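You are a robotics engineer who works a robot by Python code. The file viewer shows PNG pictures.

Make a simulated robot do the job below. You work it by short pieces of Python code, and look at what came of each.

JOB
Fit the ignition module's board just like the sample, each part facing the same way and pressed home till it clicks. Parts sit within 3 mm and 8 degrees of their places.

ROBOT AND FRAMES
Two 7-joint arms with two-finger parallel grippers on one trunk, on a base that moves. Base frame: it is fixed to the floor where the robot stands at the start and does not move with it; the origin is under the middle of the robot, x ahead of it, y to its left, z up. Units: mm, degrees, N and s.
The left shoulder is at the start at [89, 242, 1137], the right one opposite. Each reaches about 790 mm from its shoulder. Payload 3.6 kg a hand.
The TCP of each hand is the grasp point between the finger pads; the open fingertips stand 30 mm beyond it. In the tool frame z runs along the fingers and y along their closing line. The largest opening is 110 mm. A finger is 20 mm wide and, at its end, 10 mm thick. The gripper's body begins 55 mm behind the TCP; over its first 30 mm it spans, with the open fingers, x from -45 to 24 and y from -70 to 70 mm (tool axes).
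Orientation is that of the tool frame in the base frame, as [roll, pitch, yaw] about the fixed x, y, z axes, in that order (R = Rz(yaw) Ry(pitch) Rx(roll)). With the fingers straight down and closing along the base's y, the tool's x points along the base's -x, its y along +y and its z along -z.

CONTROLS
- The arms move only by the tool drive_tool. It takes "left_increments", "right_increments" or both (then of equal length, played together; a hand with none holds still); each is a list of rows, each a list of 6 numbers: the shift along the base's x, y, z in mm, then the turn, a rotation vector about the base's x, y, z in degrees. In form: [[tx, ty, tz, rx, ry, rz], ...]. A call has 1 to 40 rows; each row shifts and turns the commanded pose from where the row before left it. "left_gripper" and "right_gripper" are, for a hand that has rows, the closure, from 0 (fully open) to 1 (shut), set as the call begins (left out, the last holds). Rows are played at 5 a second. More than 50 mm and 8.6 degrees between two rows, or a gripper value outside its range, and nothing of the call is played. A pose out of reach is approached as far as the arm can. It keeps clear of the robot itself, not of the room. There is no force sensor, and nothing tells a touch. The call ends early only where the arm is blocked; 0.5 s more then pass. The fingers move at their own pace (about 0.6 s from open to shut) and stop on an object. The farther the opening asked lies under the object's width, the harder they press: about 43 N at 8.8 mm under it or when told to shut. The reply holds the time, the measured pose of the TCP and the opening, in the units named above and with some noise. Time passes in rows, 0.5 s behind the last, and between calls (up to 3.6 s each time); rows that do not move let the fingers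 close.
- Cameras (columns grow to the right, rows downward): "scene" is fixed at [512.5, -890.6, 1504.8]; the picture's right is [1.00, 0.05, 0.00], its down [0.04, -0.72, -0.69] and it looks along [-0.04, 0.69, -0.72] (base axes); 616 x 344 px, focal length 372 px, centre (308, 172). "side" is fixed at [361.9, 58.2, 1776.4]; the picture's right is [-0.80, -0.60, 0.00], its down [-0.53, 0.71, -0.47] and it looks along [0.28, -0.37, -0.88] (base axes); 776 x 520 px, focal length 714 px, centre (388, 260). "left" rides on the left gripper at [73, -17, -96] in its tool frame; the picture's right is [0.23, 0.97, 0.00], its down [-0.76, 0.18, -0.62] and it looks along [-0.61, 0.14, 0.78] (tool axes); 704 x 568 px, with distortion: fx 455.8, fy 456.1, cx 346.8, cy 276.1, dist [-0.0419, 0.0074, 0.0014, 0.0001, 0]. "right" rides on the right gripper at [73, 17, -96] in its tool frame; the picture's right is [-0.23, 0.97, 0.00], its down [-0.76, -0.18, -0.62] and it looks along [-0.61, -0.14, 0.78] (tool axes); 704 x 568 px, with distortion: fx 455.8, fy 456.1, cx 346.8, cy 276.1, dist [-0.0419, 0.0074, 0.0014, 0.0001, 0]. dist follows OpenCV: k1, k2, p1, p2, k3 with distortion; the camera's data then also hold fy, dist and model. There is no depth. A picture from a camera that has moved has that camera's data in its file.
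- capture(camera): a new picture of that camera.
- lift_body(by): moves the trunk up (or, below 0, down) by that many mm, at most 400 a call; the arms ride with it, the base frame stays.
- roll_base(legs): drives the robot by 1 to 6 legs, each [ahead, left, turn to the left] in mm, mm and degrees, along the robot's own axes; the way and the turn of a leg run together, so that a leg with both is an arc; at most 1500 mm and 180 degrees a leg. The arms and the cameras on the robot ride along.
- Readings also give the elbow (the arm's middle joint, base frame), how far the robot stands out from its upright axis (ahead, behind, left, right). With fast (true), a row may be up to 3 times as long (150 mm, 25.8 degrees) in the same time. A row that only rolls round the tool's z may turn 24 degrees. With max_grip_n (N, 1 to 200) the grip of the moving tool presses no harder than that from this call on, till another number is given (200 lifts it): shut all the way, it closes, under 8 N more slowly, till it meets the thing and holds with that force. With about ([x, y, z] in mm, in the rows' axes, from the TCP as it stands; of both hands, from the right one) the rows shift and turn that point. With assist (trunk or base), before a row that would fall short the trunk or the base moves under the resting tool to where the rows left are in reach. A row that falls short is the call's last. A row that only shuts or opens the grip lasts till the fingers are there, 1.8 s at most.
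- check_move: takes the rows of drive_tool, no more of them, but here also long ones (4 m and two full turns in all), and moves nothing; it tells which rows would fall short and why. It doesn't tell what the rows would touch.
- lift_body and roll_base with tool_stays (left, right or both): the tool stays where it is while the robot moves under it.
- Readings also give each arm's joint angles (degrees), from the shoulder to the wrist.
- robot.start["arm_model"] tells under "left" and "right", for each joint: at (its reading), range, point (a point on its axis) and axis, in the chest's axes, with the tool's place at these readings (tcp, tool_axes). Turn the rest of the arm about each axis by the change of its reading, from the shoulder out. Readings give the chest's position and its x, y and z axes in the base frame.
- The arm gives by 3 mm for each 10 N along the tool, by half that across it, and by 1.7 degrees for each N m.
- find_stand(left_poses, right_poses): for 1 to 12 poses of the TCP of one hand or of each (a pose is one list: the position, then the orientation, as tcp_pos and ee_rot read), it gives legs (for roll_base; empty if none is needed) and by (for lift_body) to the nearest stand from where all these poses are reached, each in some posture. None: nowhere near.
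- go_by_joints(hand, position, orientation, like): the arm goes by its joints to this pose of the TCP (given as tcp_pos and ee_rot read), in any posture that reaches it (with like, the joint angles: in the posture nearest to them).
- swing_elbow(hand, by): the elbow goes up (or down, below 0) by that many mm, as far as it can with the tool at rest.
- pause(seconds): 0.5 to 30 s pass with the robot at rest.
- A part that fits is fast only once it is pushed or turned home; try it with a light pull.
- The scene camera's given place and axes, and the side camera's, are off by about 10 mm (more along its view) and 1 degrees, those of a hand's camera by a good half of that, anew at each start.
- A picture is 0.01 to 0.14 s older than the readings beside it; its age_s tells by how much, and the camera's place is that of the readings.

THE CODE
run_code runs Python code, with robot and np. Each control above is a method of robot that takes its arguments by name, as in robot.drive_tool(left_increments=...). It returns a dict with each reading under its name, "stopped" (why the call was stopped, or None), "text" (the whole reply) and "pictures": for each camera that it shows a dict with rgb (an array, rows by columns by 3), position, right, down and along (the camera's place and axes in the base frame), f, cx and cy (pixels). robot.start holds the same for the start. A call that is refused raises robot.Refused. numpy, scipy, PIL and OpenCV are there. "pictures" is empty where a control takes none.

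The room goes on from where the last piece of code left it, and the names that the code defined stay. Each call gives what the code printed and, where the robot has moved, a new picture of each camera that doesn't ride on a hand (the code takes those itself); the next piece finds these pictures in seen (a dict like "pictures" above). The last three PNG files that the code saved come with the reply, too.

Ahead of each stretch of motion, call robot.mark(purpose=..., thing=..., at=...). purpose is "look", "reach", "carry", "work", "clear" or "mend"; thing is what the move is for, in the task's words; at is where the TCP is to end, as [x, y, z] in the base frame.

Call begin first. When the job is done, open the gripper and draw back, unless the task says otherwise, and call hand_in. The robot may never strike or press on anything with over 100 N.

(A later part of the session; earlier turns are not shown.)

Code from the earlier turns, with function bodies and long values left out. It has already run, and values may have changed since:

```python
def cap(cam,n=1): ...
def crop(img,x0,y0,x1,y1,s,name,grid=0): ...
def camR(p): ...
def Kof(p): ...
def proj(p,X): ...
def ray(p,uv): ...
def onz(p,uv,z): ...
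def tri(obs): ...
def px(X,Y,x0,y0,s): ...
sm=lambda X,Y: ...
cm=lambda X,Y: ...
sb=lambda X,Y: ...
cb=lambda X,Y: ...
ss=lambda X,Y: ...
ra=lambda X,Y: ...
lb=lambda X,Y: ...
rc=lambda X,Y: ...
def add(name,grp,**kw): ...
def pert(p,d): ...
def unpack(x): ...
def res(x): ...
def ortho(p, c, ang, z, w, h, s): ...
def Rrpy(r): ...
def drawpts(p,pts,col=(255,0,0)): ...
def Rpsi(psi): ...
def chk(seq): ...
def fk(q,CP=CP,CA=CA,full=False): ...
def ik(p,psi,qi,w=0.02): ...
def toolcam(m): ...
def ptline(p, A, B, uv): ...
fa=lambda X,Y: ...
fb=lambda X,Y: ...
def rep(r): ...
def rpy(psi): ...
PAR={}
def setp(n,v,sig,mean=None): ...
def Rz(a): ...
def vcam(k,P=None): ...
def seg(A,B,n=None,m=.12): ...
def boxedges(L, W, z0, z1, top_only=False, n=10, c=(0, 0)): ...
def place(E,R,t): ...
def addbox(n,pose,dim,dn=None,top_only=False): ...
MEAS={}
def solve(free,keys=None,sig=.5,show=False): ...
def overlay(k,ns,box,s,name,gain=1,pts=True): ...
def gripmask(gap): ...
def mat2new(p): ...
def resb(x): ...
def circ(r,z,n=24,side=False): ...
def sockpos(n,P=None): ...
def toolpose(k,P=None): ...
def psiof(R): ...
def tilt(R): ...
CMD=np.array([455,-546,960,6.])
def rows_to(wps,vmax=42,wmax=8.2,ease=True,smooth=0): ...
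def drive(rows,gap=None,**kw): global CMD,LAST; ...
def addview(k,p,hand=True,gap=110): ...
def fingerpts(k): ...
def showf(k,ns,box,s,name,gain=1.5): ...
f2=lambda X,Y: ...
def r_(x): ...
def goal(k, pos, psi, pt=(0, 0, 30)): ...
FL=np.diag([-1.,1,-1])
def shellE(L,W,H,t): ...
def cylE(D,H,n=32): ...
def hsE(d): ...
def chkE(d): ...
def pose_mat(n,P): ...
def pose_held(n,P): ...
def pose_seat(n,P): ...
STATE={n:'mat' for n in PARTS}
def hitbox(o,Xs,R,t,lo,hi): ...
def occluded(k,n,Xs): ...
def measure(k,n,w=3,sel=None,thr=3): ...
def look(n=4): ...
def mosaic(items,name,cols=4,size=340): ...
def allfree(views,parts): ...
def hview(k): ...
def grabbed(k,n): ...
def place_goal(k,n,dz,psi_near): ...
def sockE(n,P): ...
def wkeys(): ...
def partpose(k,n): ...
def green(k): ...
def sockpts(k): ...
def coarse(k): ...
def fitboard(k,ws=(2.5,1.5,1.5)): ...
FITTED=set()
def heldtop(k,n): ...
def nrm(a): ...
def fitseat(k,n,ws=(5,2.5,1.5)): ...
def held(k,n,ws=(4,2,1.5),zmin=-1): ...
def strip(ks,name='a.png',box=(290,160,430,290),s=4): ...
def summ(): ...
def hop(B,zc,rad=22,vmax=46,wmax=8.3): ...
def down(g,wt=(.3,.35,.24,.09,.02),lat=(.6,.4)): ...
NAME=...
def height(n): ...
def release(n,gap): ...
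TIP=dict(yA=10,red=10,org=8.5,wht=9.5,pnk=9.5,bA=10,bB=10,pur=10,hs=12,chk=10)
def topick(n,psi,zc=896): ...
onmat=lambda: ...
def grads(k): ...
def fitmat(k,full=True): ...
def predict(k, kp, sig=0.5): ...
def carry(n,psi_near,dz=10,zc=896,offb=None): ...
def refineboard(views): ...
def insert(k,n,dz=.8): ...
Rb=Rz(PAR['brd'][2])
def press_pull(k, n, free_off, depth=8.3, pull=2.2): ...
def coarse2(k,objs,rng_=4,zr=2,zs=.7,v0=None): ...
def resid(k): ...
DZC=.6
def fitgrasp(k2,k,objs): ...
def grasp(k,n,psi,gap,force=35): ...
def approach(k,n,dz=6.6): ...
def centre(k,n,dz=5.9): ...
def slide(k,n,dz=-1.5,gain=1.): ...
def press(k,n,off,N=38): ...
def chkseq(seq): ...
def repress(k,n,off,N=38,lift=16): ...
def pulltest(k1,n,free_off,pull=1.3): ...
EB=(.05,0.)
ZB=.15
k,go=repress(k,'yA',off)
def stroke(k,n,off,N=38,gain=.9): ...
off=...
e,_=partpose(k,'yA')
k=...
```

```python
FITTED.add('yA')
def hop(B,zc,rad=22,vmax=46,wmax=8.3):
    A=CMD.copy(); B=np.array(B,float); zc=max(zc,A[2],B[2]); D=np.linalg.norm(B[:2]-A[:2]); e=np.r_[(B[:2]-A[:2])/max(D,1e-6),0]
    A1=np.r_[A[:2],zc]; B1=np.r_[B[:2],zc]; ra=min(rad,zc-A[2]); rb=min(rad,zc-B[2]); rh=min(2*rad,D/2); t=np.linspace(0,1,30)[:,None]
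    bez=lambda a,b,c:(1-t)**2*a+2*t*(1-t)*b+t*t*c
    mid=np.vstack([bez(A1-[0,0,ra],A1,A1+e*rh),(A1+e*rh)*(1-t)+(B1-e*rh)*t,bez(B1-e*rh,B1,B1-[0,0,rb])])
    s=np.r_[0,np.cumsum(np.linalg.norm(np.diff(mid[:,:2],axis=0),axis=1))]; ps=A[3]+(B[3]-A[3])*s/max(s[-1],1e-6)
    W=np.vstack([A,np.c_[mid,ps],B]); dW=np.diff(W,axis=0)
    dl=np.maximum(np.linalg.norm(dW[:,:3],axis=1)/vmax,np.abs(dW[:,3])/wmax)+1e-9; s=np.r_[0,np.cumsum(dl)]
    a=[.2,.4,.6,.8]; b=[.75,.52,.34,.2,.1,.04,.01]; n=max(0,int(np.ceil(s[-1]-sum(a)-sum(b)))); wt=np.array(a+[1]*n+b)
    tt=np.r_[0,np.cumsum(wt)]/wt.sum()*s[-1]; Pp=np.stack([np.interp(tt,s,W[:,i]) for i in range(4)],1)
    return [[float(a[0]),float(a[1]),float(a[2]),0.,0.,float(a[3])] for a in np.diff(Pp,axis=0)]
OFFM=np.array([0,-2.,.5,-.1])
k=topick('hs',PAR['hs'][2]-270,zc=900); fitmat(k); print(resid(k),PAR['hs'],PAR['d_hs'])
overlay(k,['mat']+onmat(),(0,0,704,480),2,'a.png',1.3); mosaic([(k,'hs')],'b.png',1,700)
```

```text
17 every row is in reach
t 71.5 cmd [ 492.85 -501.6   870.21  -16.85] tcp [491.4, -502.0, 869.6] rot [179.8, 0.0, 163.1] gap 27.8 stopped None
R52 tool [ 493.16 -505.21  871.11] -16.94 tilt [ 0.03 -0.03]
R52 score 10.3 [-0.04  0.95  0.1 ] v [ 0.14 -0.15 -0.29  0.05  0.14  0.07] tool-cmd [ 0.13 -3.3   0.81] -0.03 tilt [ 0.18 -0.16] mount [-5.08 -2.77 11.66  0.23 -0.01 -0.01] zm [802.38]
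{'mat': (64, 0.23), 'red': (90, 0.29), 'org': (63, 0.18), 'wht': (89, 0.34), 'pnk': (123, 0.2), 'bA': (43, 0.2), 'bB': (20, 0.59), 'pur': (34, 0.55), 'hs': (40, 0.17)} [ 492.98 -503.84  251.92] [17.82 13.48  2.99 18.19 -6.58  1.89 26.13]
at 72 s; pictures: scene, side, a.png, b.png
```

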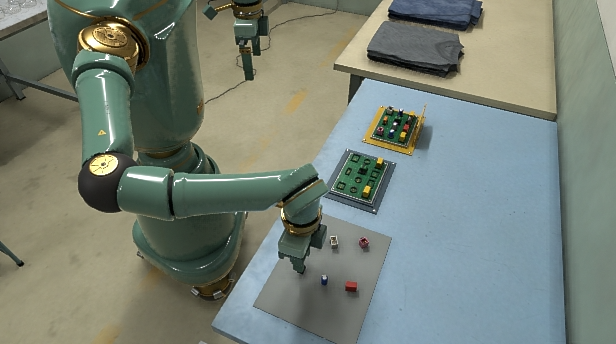

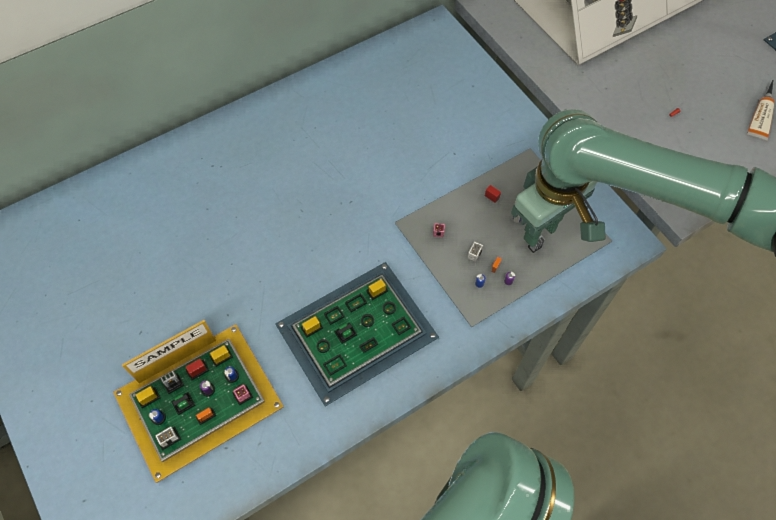

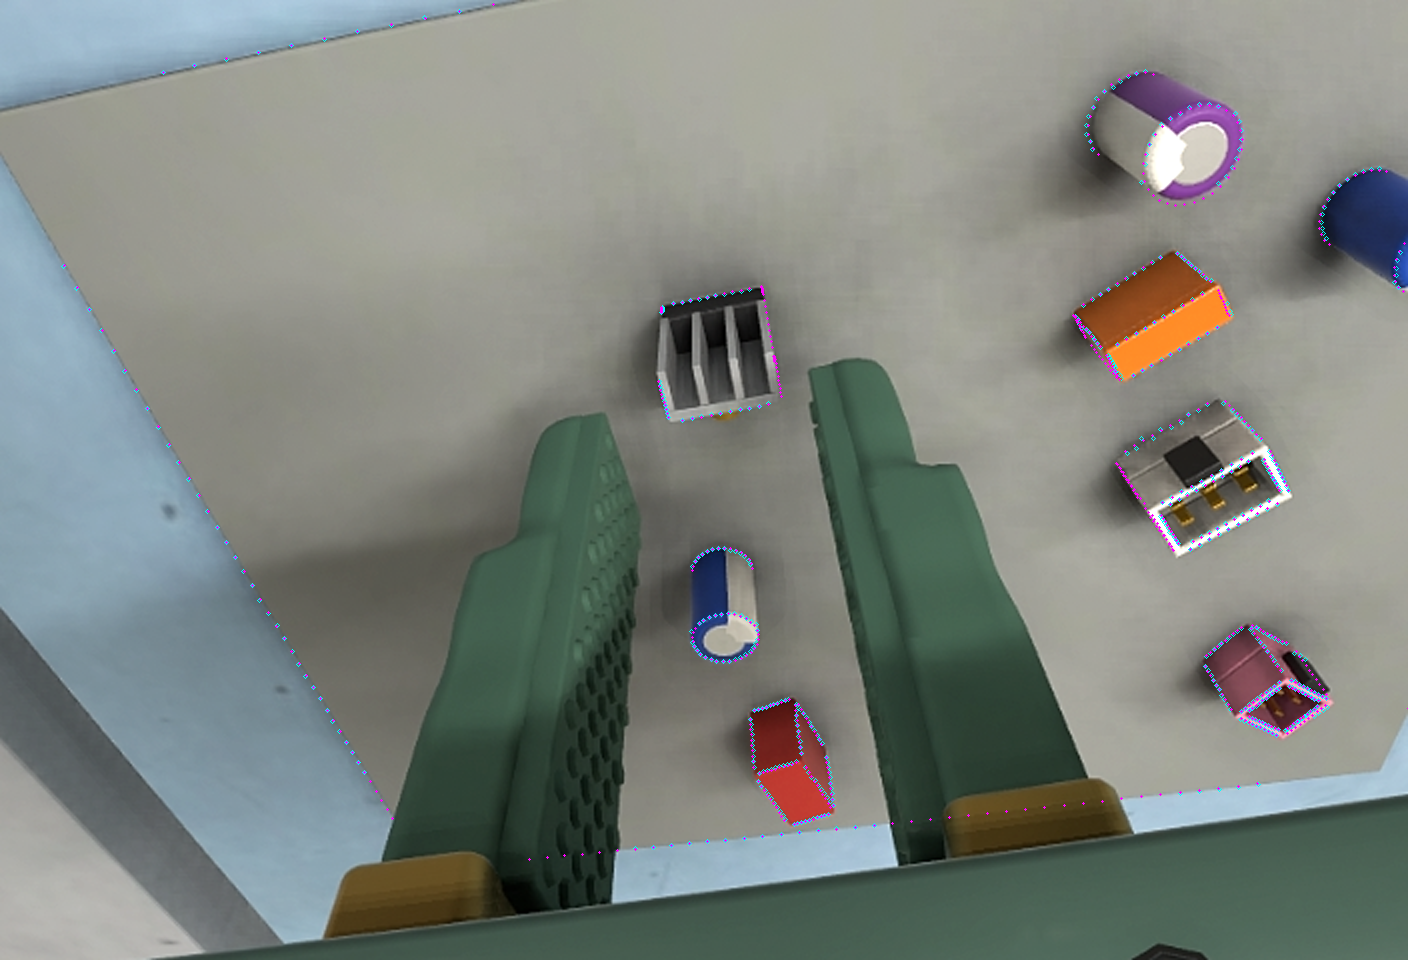

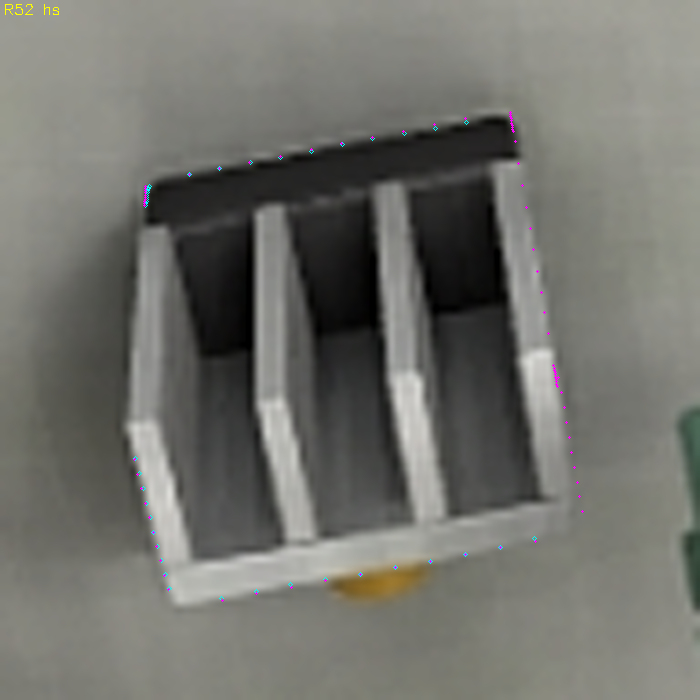

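```python
v=PAR['d_hs'].copy(); v[0]=17.85; v[1]=13.85; v[3]=18; setp('d_hs',v,[.05,.05,1,.1,1,1,1])
solve(['hs','d_hs'],keys=[q for q in wkeys() if q[1]=='hs']); print(PAR['hs'],PAR['d_hs'])
def grasp(k,n,psi,gap,force=40):
    g=goal(k,np.r_[PAR[n][:2],PAR['zm']+TIP[n]],psi); print('step',g-CMD)
    drive(down(g),gap=gap); k2=look(); objs=['mat']+onmat(); fitgrasp(k2,k,objs)
    p,R=toolpose(k2); e=(R@FL).T@(np.r_[PAR[n][:2],PAR['zm']]-p); print('part in hand before closing',e)
    overlay(k2,objs,(0,0,704,480),2,'b.png',1.3)
    assert abs(e[0])<3.5 and abs(e[1])<3.5 and -44<e[2]<-37.3
    dl=R@FL@np.array([0,e[1]+.2,0]) if abs(e[1]+.2)>.6 else np.zeros(3)
    if dl.any(): r=drive([[dl[0],dl[1],0,0,0,0],[0]*6,[0]*6],gap=0,max_grip_n=force)
    else: r=drive([[0]*6],gap=0,max_grip_n=force)
    k3=look(); others=[o for o in objs if o!=n]
    # height change while closing, from the things around
    v2=PAR['v_'+k2].copy(); solve(['v_'+k2],keys=[q for q in MEAS if q[0]==k2 and q[1]!=n],sig=.35); z2=toolpose(k2)[0][2]; predict(k3,k2,.4)
    for w in(3,2,1.5):
        for m in others: measure(k3,m,w)
        solve(['v_'+k3],keys=[q for q in MEAS if q[0]==k3],sig=.35)
    dzc=float(np.clip(toolpose(k3)[0][2]-z2,-.6,.6)); PAR['v_'+k2]=v2; print('height change',dzc,resid(k3))
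    Rm,tm=pose_mat(n,PAR); Rr=(R@FL).T@Rm; yw=np.degrees(np.arctan2(Rr[1,0],Rr[0,0]))
    t2=e+[-.53*(DZC-dzc),0,DZC-dzc]; t2[1]=-.22
    setp('h_'+n,np.r_[t2,0,0,yw],[2,.08,.05,.3,.3,2]); STATE[n]='held'; print('expected',PAR['h_'+n])
    kk=held(k3,n); overlay(kk,['h_'+n],(290,150,430,320),6,'a.png',1.8); return k3
k=grasp(k,'hs',PAR['hs'][2]-270,31)
```

```text
[ 493.14 -503.91  252.08] [17.84 13.84  2.98 18.06 -6.6   1.72 26.13]
step [  0.08   0.9  -26.64  -1.04]
t 72.8 cmd [ 492.93 -500.7   843.57  -17.89] tcp [492.0, -501.5, 842.0] rot [179.9, -0.1, 162.3] gap 30.6 stopped None
R53 tool [ 491.65 -504.13  844.72] -17.78 tilt [0.02 0.08]
R53 height [41.39] tool-cmd [-0.18 -2.33  0.2 ] {'mat': (45, 0.11), 'red': (38, 0.26), 'org': (60, 0.18), 'wht': (88, 0.35), 'pnk': (44, 0.3), 'bA': (43, 0.29), 'pur': (31, 0.43), 'hs': (40, 0.16)}
part in hand before closing [  0.65  -0.84 -41.39]
t 73.8 cmd [ 492.73 -501.31  843.57  -17.89] tcp [491.9, -502.0, 842.1] rot [179.9, -0.1, 162.3] gap 16.9 stopped None
R54 tool [ 491.57 -504.6   844.76] -17.79 tilt [0.05 0.13]
height change 0.0436181287935824 {'mat': (52, 0.11), 'red': (29, 0.29), 'org': (60, 0.16), 'wht': (89, 0.34), 'pnk': (43, 0.39), 'bA': (43, 0.32), 'pur': (31, 0.58)}
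expected [  0.36  -0.22 -40.83   0.     0.   -90.28]
held hs [  0.54  -0.14 -40.84  -0.41  -0.37 -91.58]
at 74 s; pictures: scene, side, b.png, a.png
```

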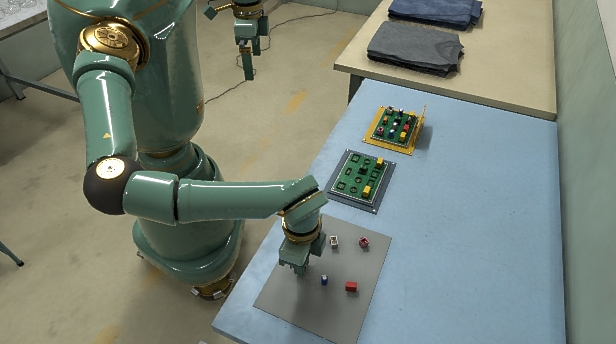

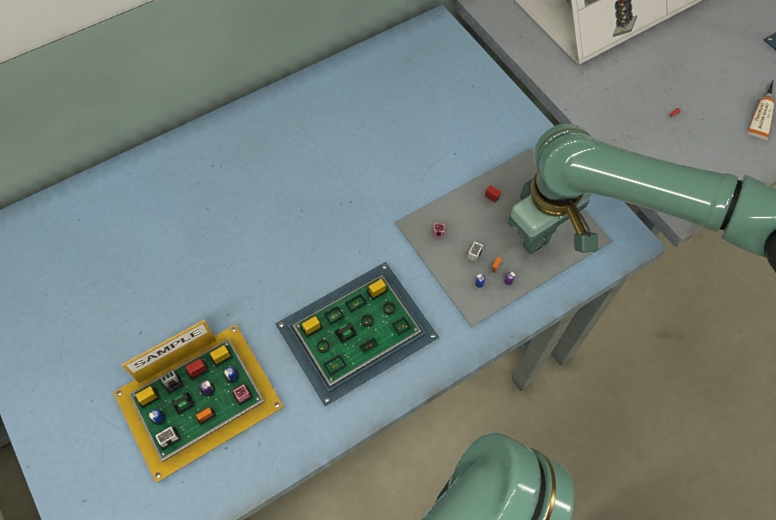

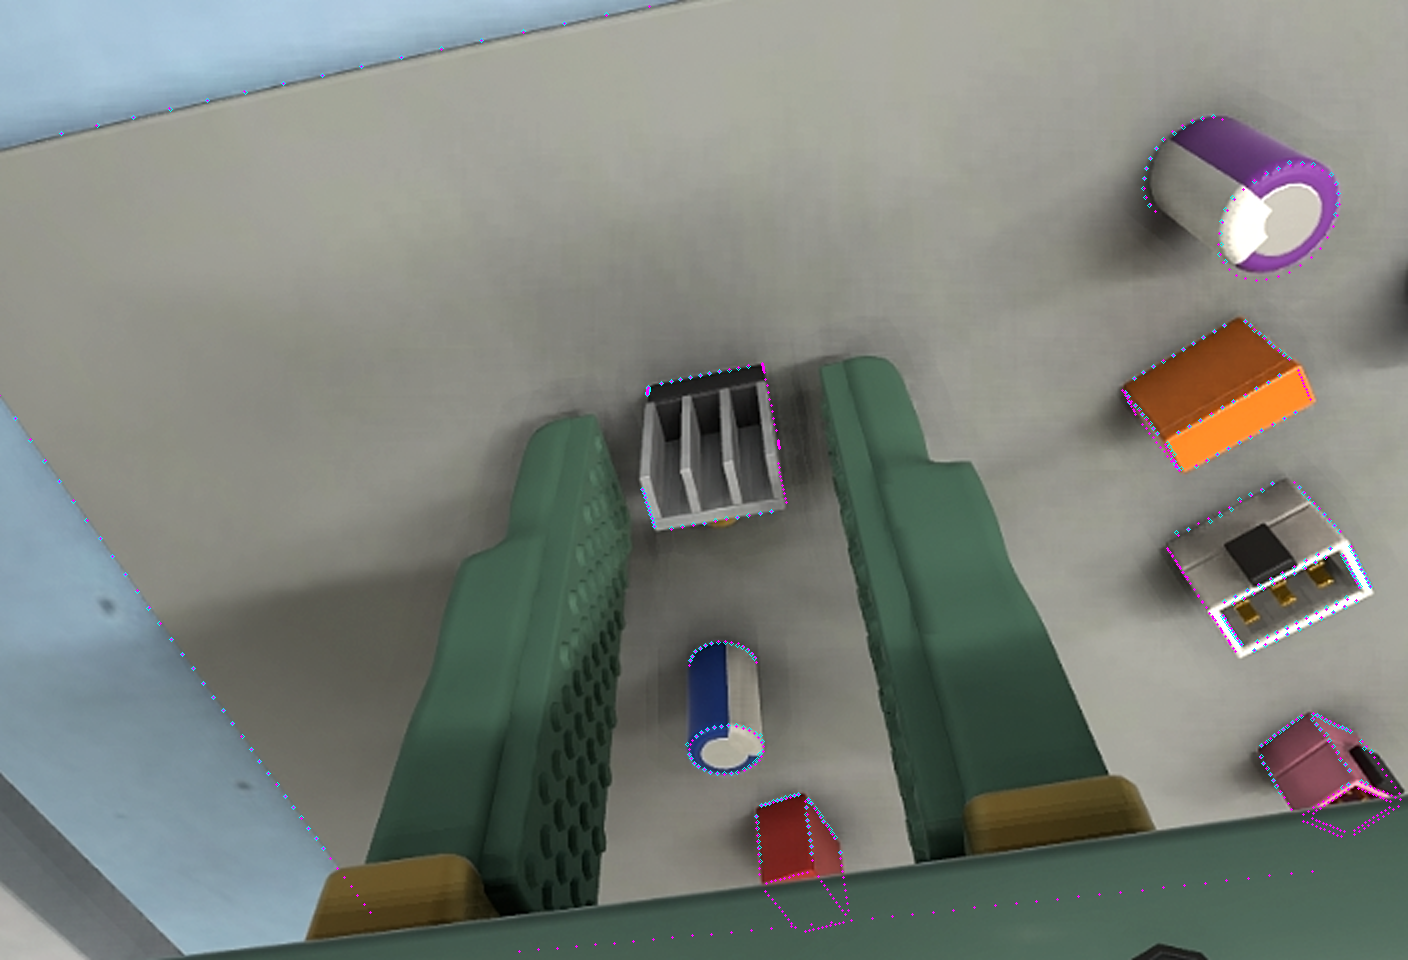

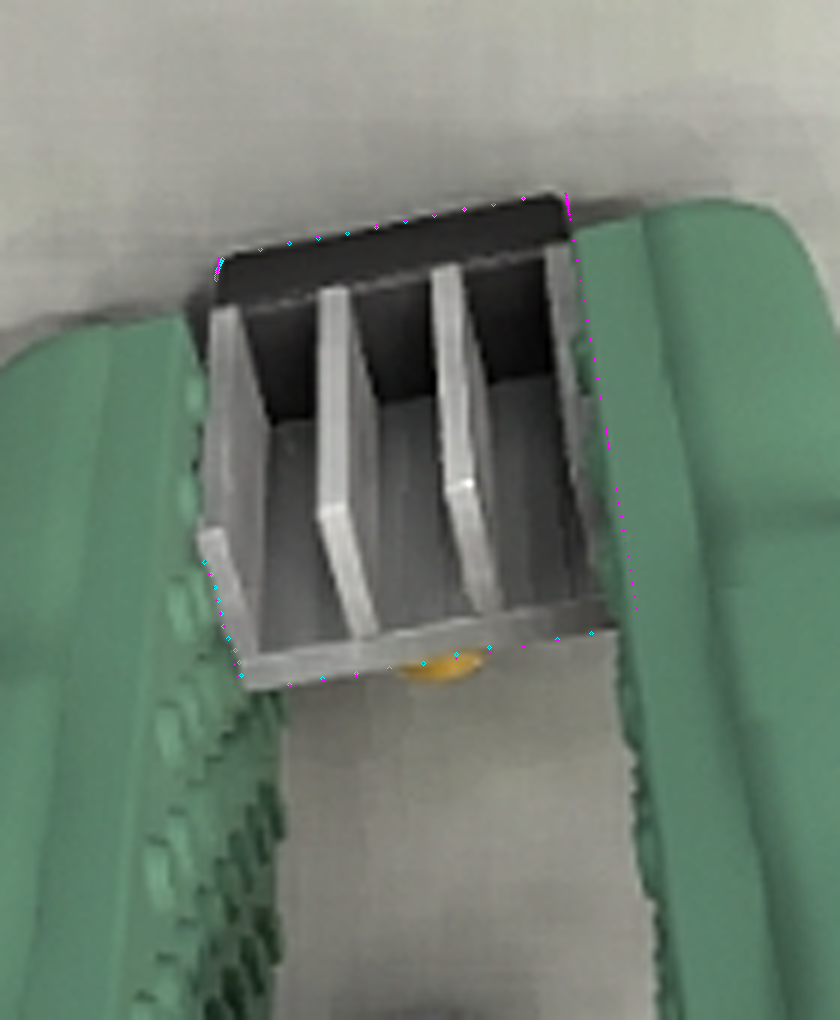

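```python
OFFB=np.array([.4,-1.1,1.7,0])
k=carry('hs',159,dz=9.5,zc=900)
```

```text
30 every row is in reach
t 80.1 cmd [ 666.3  -223.23  862.54  160.61] tcp [665.2, -224.8, 862.4] rot [-179.8, -0.2, -19.4] gap 16.9 stopped None
R55 tool [ 667.38 -223.96  865.08] 160.62 tilt [ 0.24 -0.2 ]
R55 score 0.16 n 344 med 0.27 v [ 1.45 -2.98 -0.32 -0.12  0.11  0.07] tool-cmd [ 2.15 -3.4   1.08] 0.02 tilt [ 0.19 -0.03]
held hs [  0.45  -0.23 -40.83  -0.18  -0.15 -91.35]
part in socket frame [-1.29 -2.51  8.9 ] angles [ 0.19 -0.36  0.24]
at 80 s; pictures: scene, side, a.png, b.png
```

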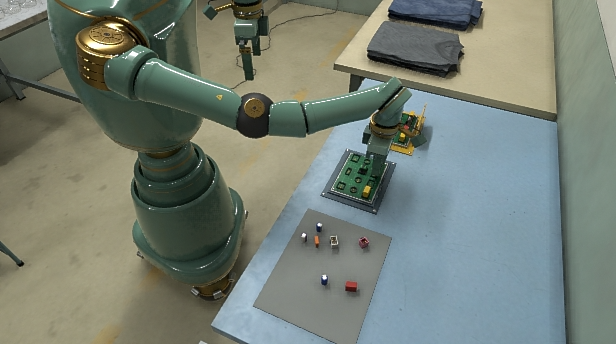

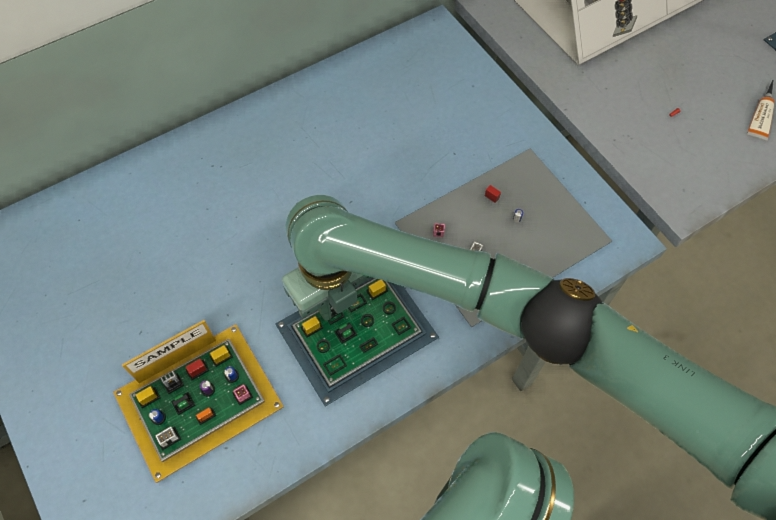

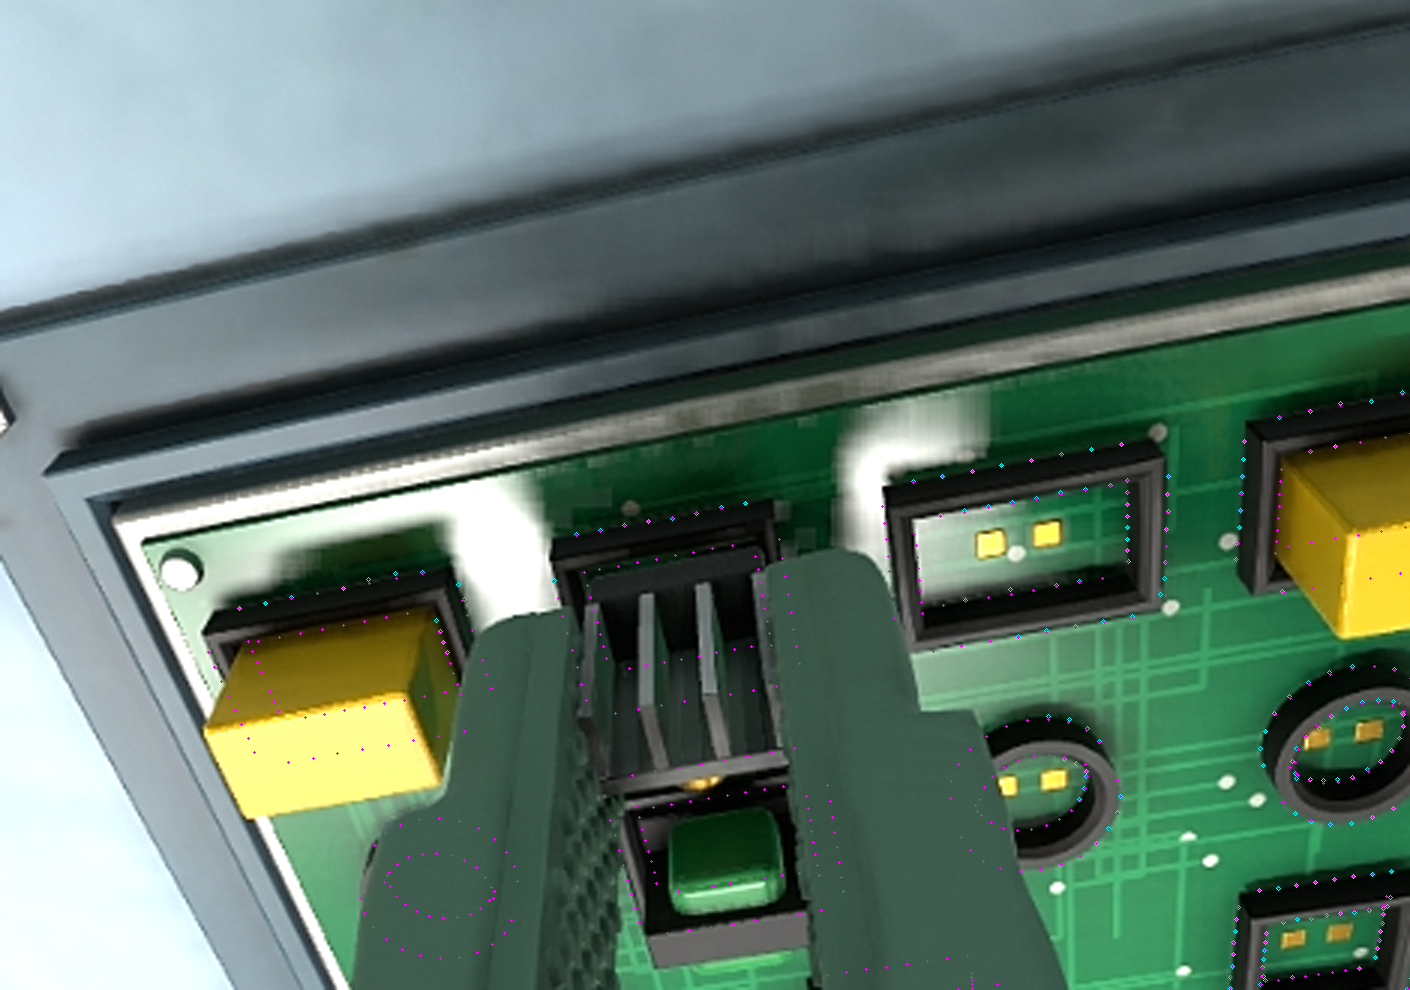

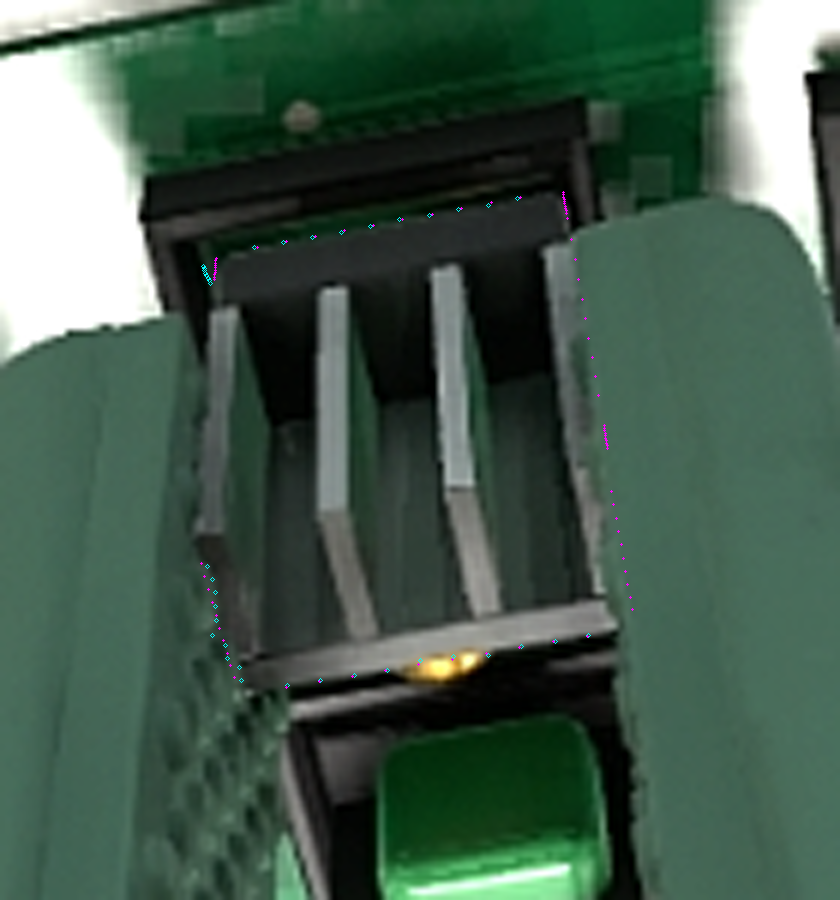

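```python
def pulltest(k1,n,free_off,pull=1.9):
    e1,_=partpose(k1,n); home=toolpose(k1)[0][2]+.1-free_off; dz=home-CMD[2]
    drive([[0,0,dz*w,0,0,0] for w in(.45,.35,.2)]+[[0,0,pull*.6,0,0,0],[0,0,pull*.4,0,0,0],[0]*6,[0]*6]); k2=look(); fitboard(k2); e2,_=partpose(k2,n)
    rose=e2[2]-e1[2]; print('rose',round(rose,2),'under',round((CMD[2]+free_off-toolpose(k2)[0][2])/.3,1),'N'); strip([k1,k2],s=5)
    return k2,rose<.55
def fit_home(k,n,tol=.75,N=36):
    global off
    e,a=partpose(k,n)
    for i in range(3):
        if np.hypot(*e[:2])<tol and e[2]<7.5 and abs(a[2])<.7: break
        k,e=centre(k,n,6.2); a=partpose(k,n)[1]
    else:
        if np.hypot(*e[:2])>tol: print('not centred'); return k,False
    off=toolpose(k)[0][2]-CMD[2]; k=stroke(k,n,off,N); e,_=partpose(k,n)
    if e[2]>1.2: print('NOT AT THE BOTTOM'); strip([k],s=6); return k,False
    return pulltest(k,n,off-.1)
EB=(0,0); ZB=.1
k,ok=fit_home(k,'hs'); print(ok)
```

```text
part in socket frame [-1.29 -2.51  8.9 ] angles [ 0.19 -0.36  0.24]
step [-1.89  2.11 -2.7  -0.24]
t 80.8 cmd [ 664.42 -221.12  859.85  160.37] tcp [664.3, -221.2, 859.1] rot [-179.8, -0.2, -19.4] gap 16.9 stopped None
R56 tool [ 665.15 -220.06  861.11] 160.53 tilt [ 0.24 -0.27]
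R56 score 0.16 n 360 med 0.3 v [ 1.74 -2.67 -2.03 -0.2   0.16  0.04] tool-cmd [ 2.16 -2.31  1.45] 0.23 tilt [ 0.22 -0.02]
part in socket frame [1.04 0.4  6.57] angles [ 0.21 -0.39  0.21]
part in socket frame [1.04 0.4  6.57] angles [ 0.21 -0.39  0.21]
step [-0.   -1.11 -0.37 -0.21]
t 81.2 cmd [ 664.42 -222.24  859.48  160.16] tcp [663.8, -223.1, 859.8] rot [180.0, -0.2, -19.9] gap 16.9 stopped None
R57 tool [ 664.27 -221.03  861.75] 160.08 tilt [ 0.32 -0.2 ]
R57 score 0.16 n 363 med 0.28 v [ 1.32 -2.94 -2.09 -0.06  0.2   0.08] tool-cmd [ 1.84 -2.17  2.14] -0.01 tilt [ 0.18 -0.04]
part in socket frame [-0.    0.32  6.89] angles [ 0.18 -0.36 -0.24]
part in socket frame [-0.    0.32  6.89] angles [ 0.18 -0.36 -0.24]
part in socket frame [-0.    0.32  6.89] angles [ 0.18 -0.36 -0.24]
t 82.8 cmd [ 664.68 -222.34  841.89  160.16] tcp [664.2, -222.4, 854.5] rot [180.0, -0.3, -19.9] gap 16.9 stopped None
R58 tool [ 664.82 -221.51  855.94] 160.1 tilt [ 0.1  -0.24]
R58 score 0.16 n 334 med 0.3 v [ 1.33 -3.29 -2.07 -0.09  0.06  0.12] tool-cmd [ 2.47 -2.42 13.75] -0.11 tilt [ 0.06 -0.1 ]
part in socket frame [-0.08 -0.71  0.91] angles [ 0.08 -0.26 -0.34]
part in socket frame [-0.08 -0.71  0.91] angles [ 0.08 -0.26 -0.34]
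t 84.3 cmd [ 664.68 -222.34  855.6   160.16] tcp [664.6, -222.1, 854.6] rot [179.9, -0.1, -19.9] gap 16.9 stopped None
R59 tool [ 664.78 -222.14  855.82] 160.11 tilt [ 0.03 -0.22]
R59 score 0.16 n 334 med 0.31 v [ 0.56 -3.33 -2.08 -0.24  0.11  0.06] tool-cmd [ 2.6  -2.39  0.1 ] -0.02 tilt [0.06 0.05]
part in socket frame [-0.04 -0.72  0.96] angles [ 0.22 -0.21 -0.25]
rose 0.05 under 6.5 N
True
at 84 s; pictures: scene, side, a.png
```

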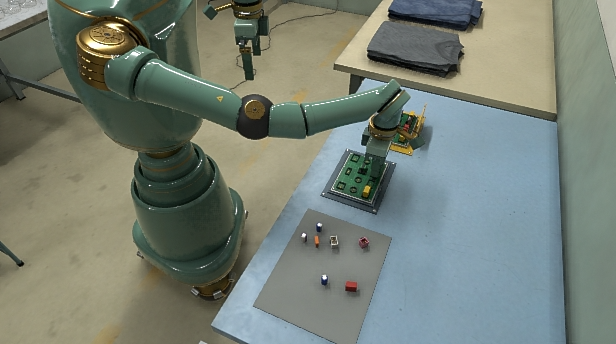

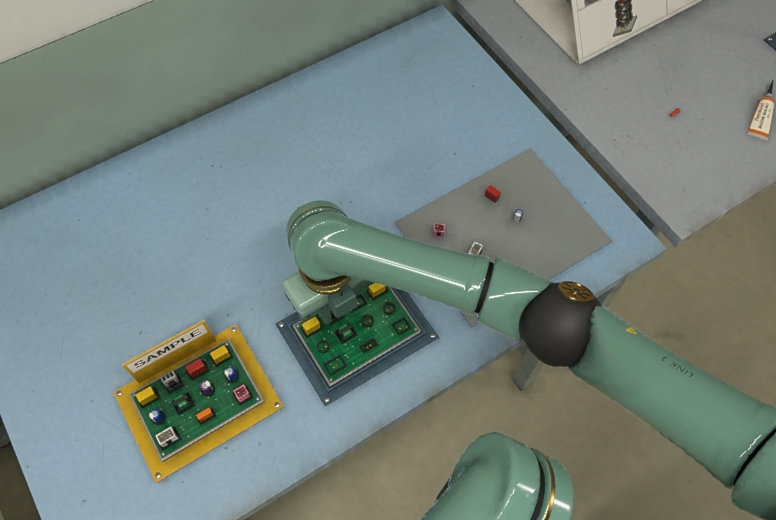

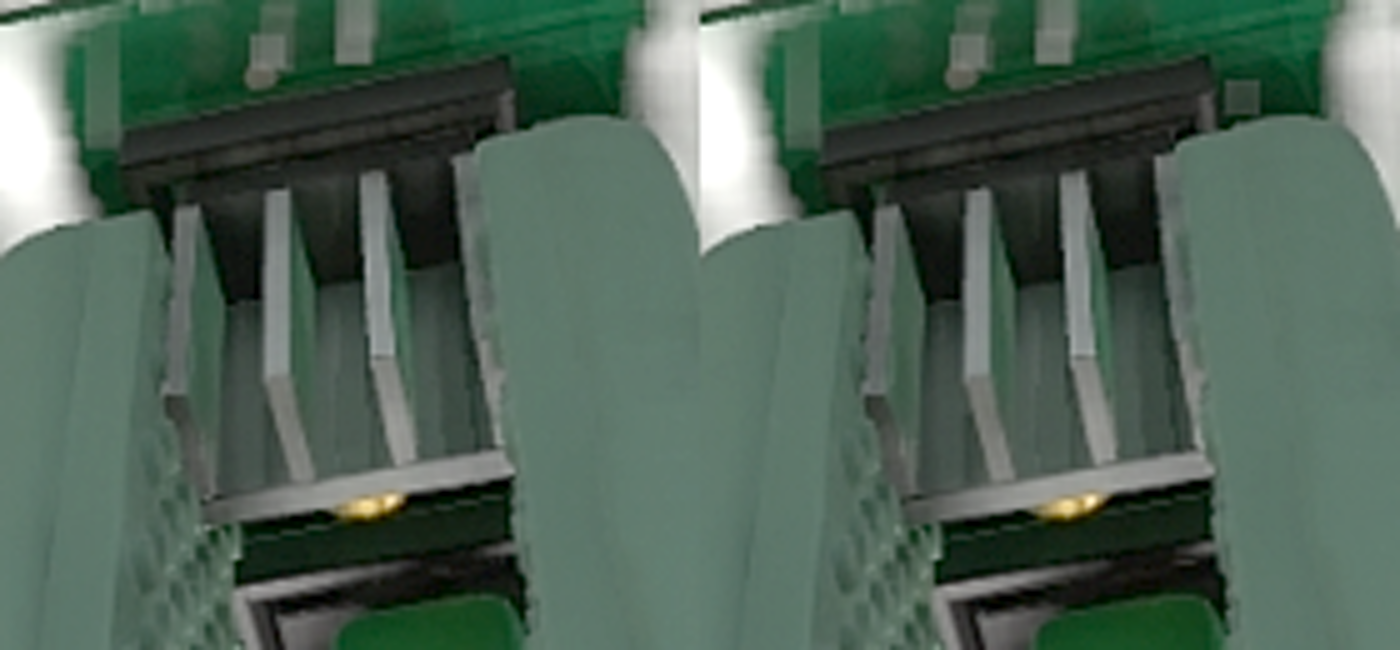

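```python
k=release('hs',23)
OFFM=np.array([1.5,-3.5,.5,0])
k=topick('red',PAR['red'][2],zc=903); fitmat(k); print(resid(k),PAR['red'],PAR['d_red'])
overlay(k,['mat']+onmat(),(0,0,704,480),2,'a.png',1.3)
```

```text
t 85.0 cmd [ 664.68 -222.34  855.6   160.16] tcp [665.5, -221.7, 856.0] rot [179.9, -0.1, -19.9] gap 22.8 stopped None
R60 tool [ 663.89 -222.55  856.78] 160.11 tilt [ 0.09 -0.11]
R60 score 0.15 n 336 med 0.31 v [ 0.08 -3.08 -2.7  -0.13  0.11  0.07] tool-cmd [ 2.29 -2.57  1.56] -0.03 tilt [0.06 0.07]
seat hs [ 0.13 -0.04 -0.09  0.05  0.16  0.13]
16 every row is in reach
t 88.4 cmd [ 594.9  -537.74  863.27  175.29] tcp [594.3, -538.9, 863.8] rot [179.9, 0.0, -4.9] gap 22.8 stopped None
R61 tool [ 593.46 -537.86  865.65] 175.13 tilt [0.05 0.08]
R61 score 9.7 [ 3.92 -3.01 -2.  ] v [ 2.14 -4.65 -1.84  0.13 -0.04 -0.02] tool-cmd [ 2.69 -3.7   0.67] -0.18 tilt [ 0.12 -0.03] mount [-4.92 -2.94 11.71  0.18 -0.06 -0.04] zm [802.39]
{'mat': (80, 0.18), 'red': (45, 0.25), 'org': (20, 1.44), 'wht': (127, 0.29), 'pnk': (100, 0.28), 'bA': (43, 0.25), 'bB': (46, 0.22)} [ 596.37 -541.16  175.2 ] [21.79 11.9  19.34]
at 88 s; pictures: scene, side, a.png
```

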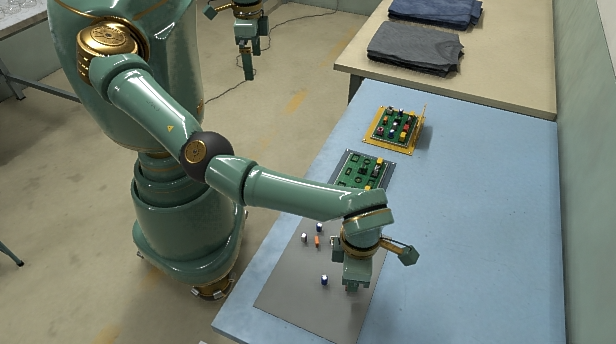

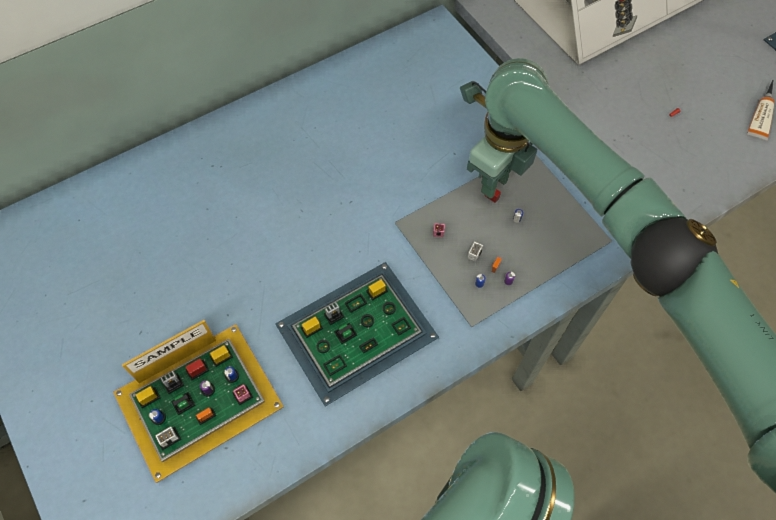

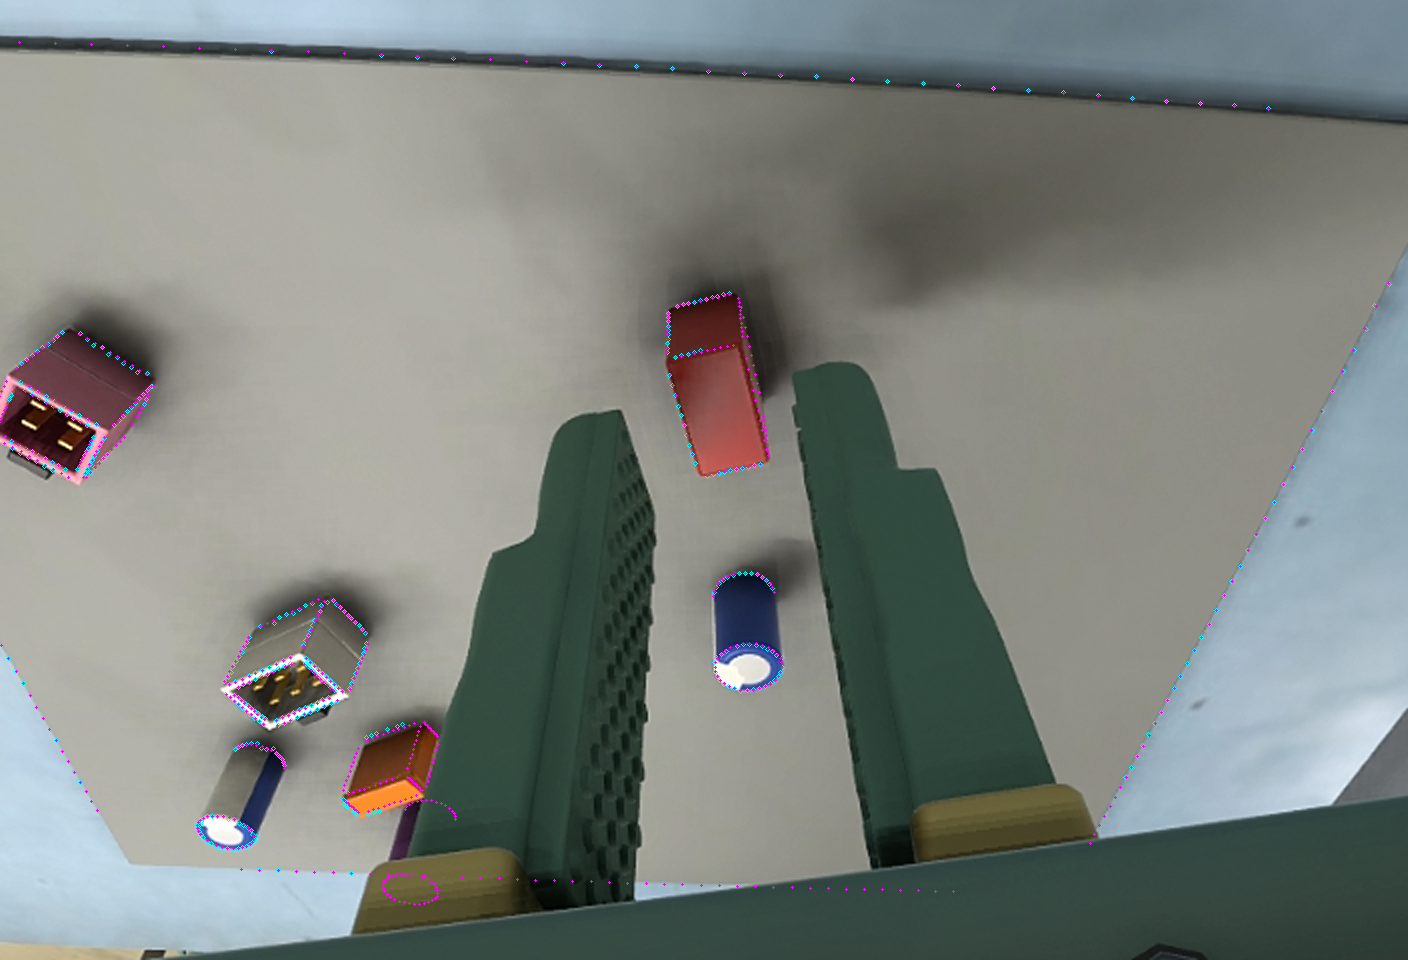

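```python
k=grasp(k,'red',PAR['red'][2],25)
```

```text
step [ -1.24   0.21 -21.55   0.08]
t 89.6 cmd [ 593.66 -537.53  841.72  175.38] tcp [592.2, -538.0, 840.6] rot [179.9, 0.0, -4.5] gap 24.8 stopped None
R62 tool [ 593.54 -538.19  842.85] 175.45 tilt [0.15 0.16]
R62 height [39.2] tool-cmd [ 2.13 -3.26 -0.13] {'mat': (53, 0.19), 'red': (40, 0.25), 'org': (15, 1.53), 'wht': (128, 0.3), 'pnk': (42, 0.36), 'bA': (44, 0.39), 'bB': (43, 0.4)}
part in hand before closing [ -0.65   0.43 -39.19]
t 90.6 cmd [ 593.61 -538.15  841.72  175.38] tcp [592.1, -538.1, 841.5] rot [-180.0, 0.0, -4.5] gap 10.8 stopped None
R63 tool [ 593.47 -538.03  842.14] 175.39 tilt [0.14 0.16]
height change 0.3254133104102266 {'mat': (60, 0.18), 'org': (46, 0.91), 'wht': (128, 0.3), 'pnk': (39, 0.47), 'bA': (33, 0.59), 'bB': (42, 0.43), 'pur': (6, 0.67)}
expected [ -0.79  -0.22 -38.92   0.     0.    -0.27]
held red [ -0.3   -0.19 -38.91  -0.06   0.2    0.38]
at 91 s; pictures: scene, side, b.png, a.png
```

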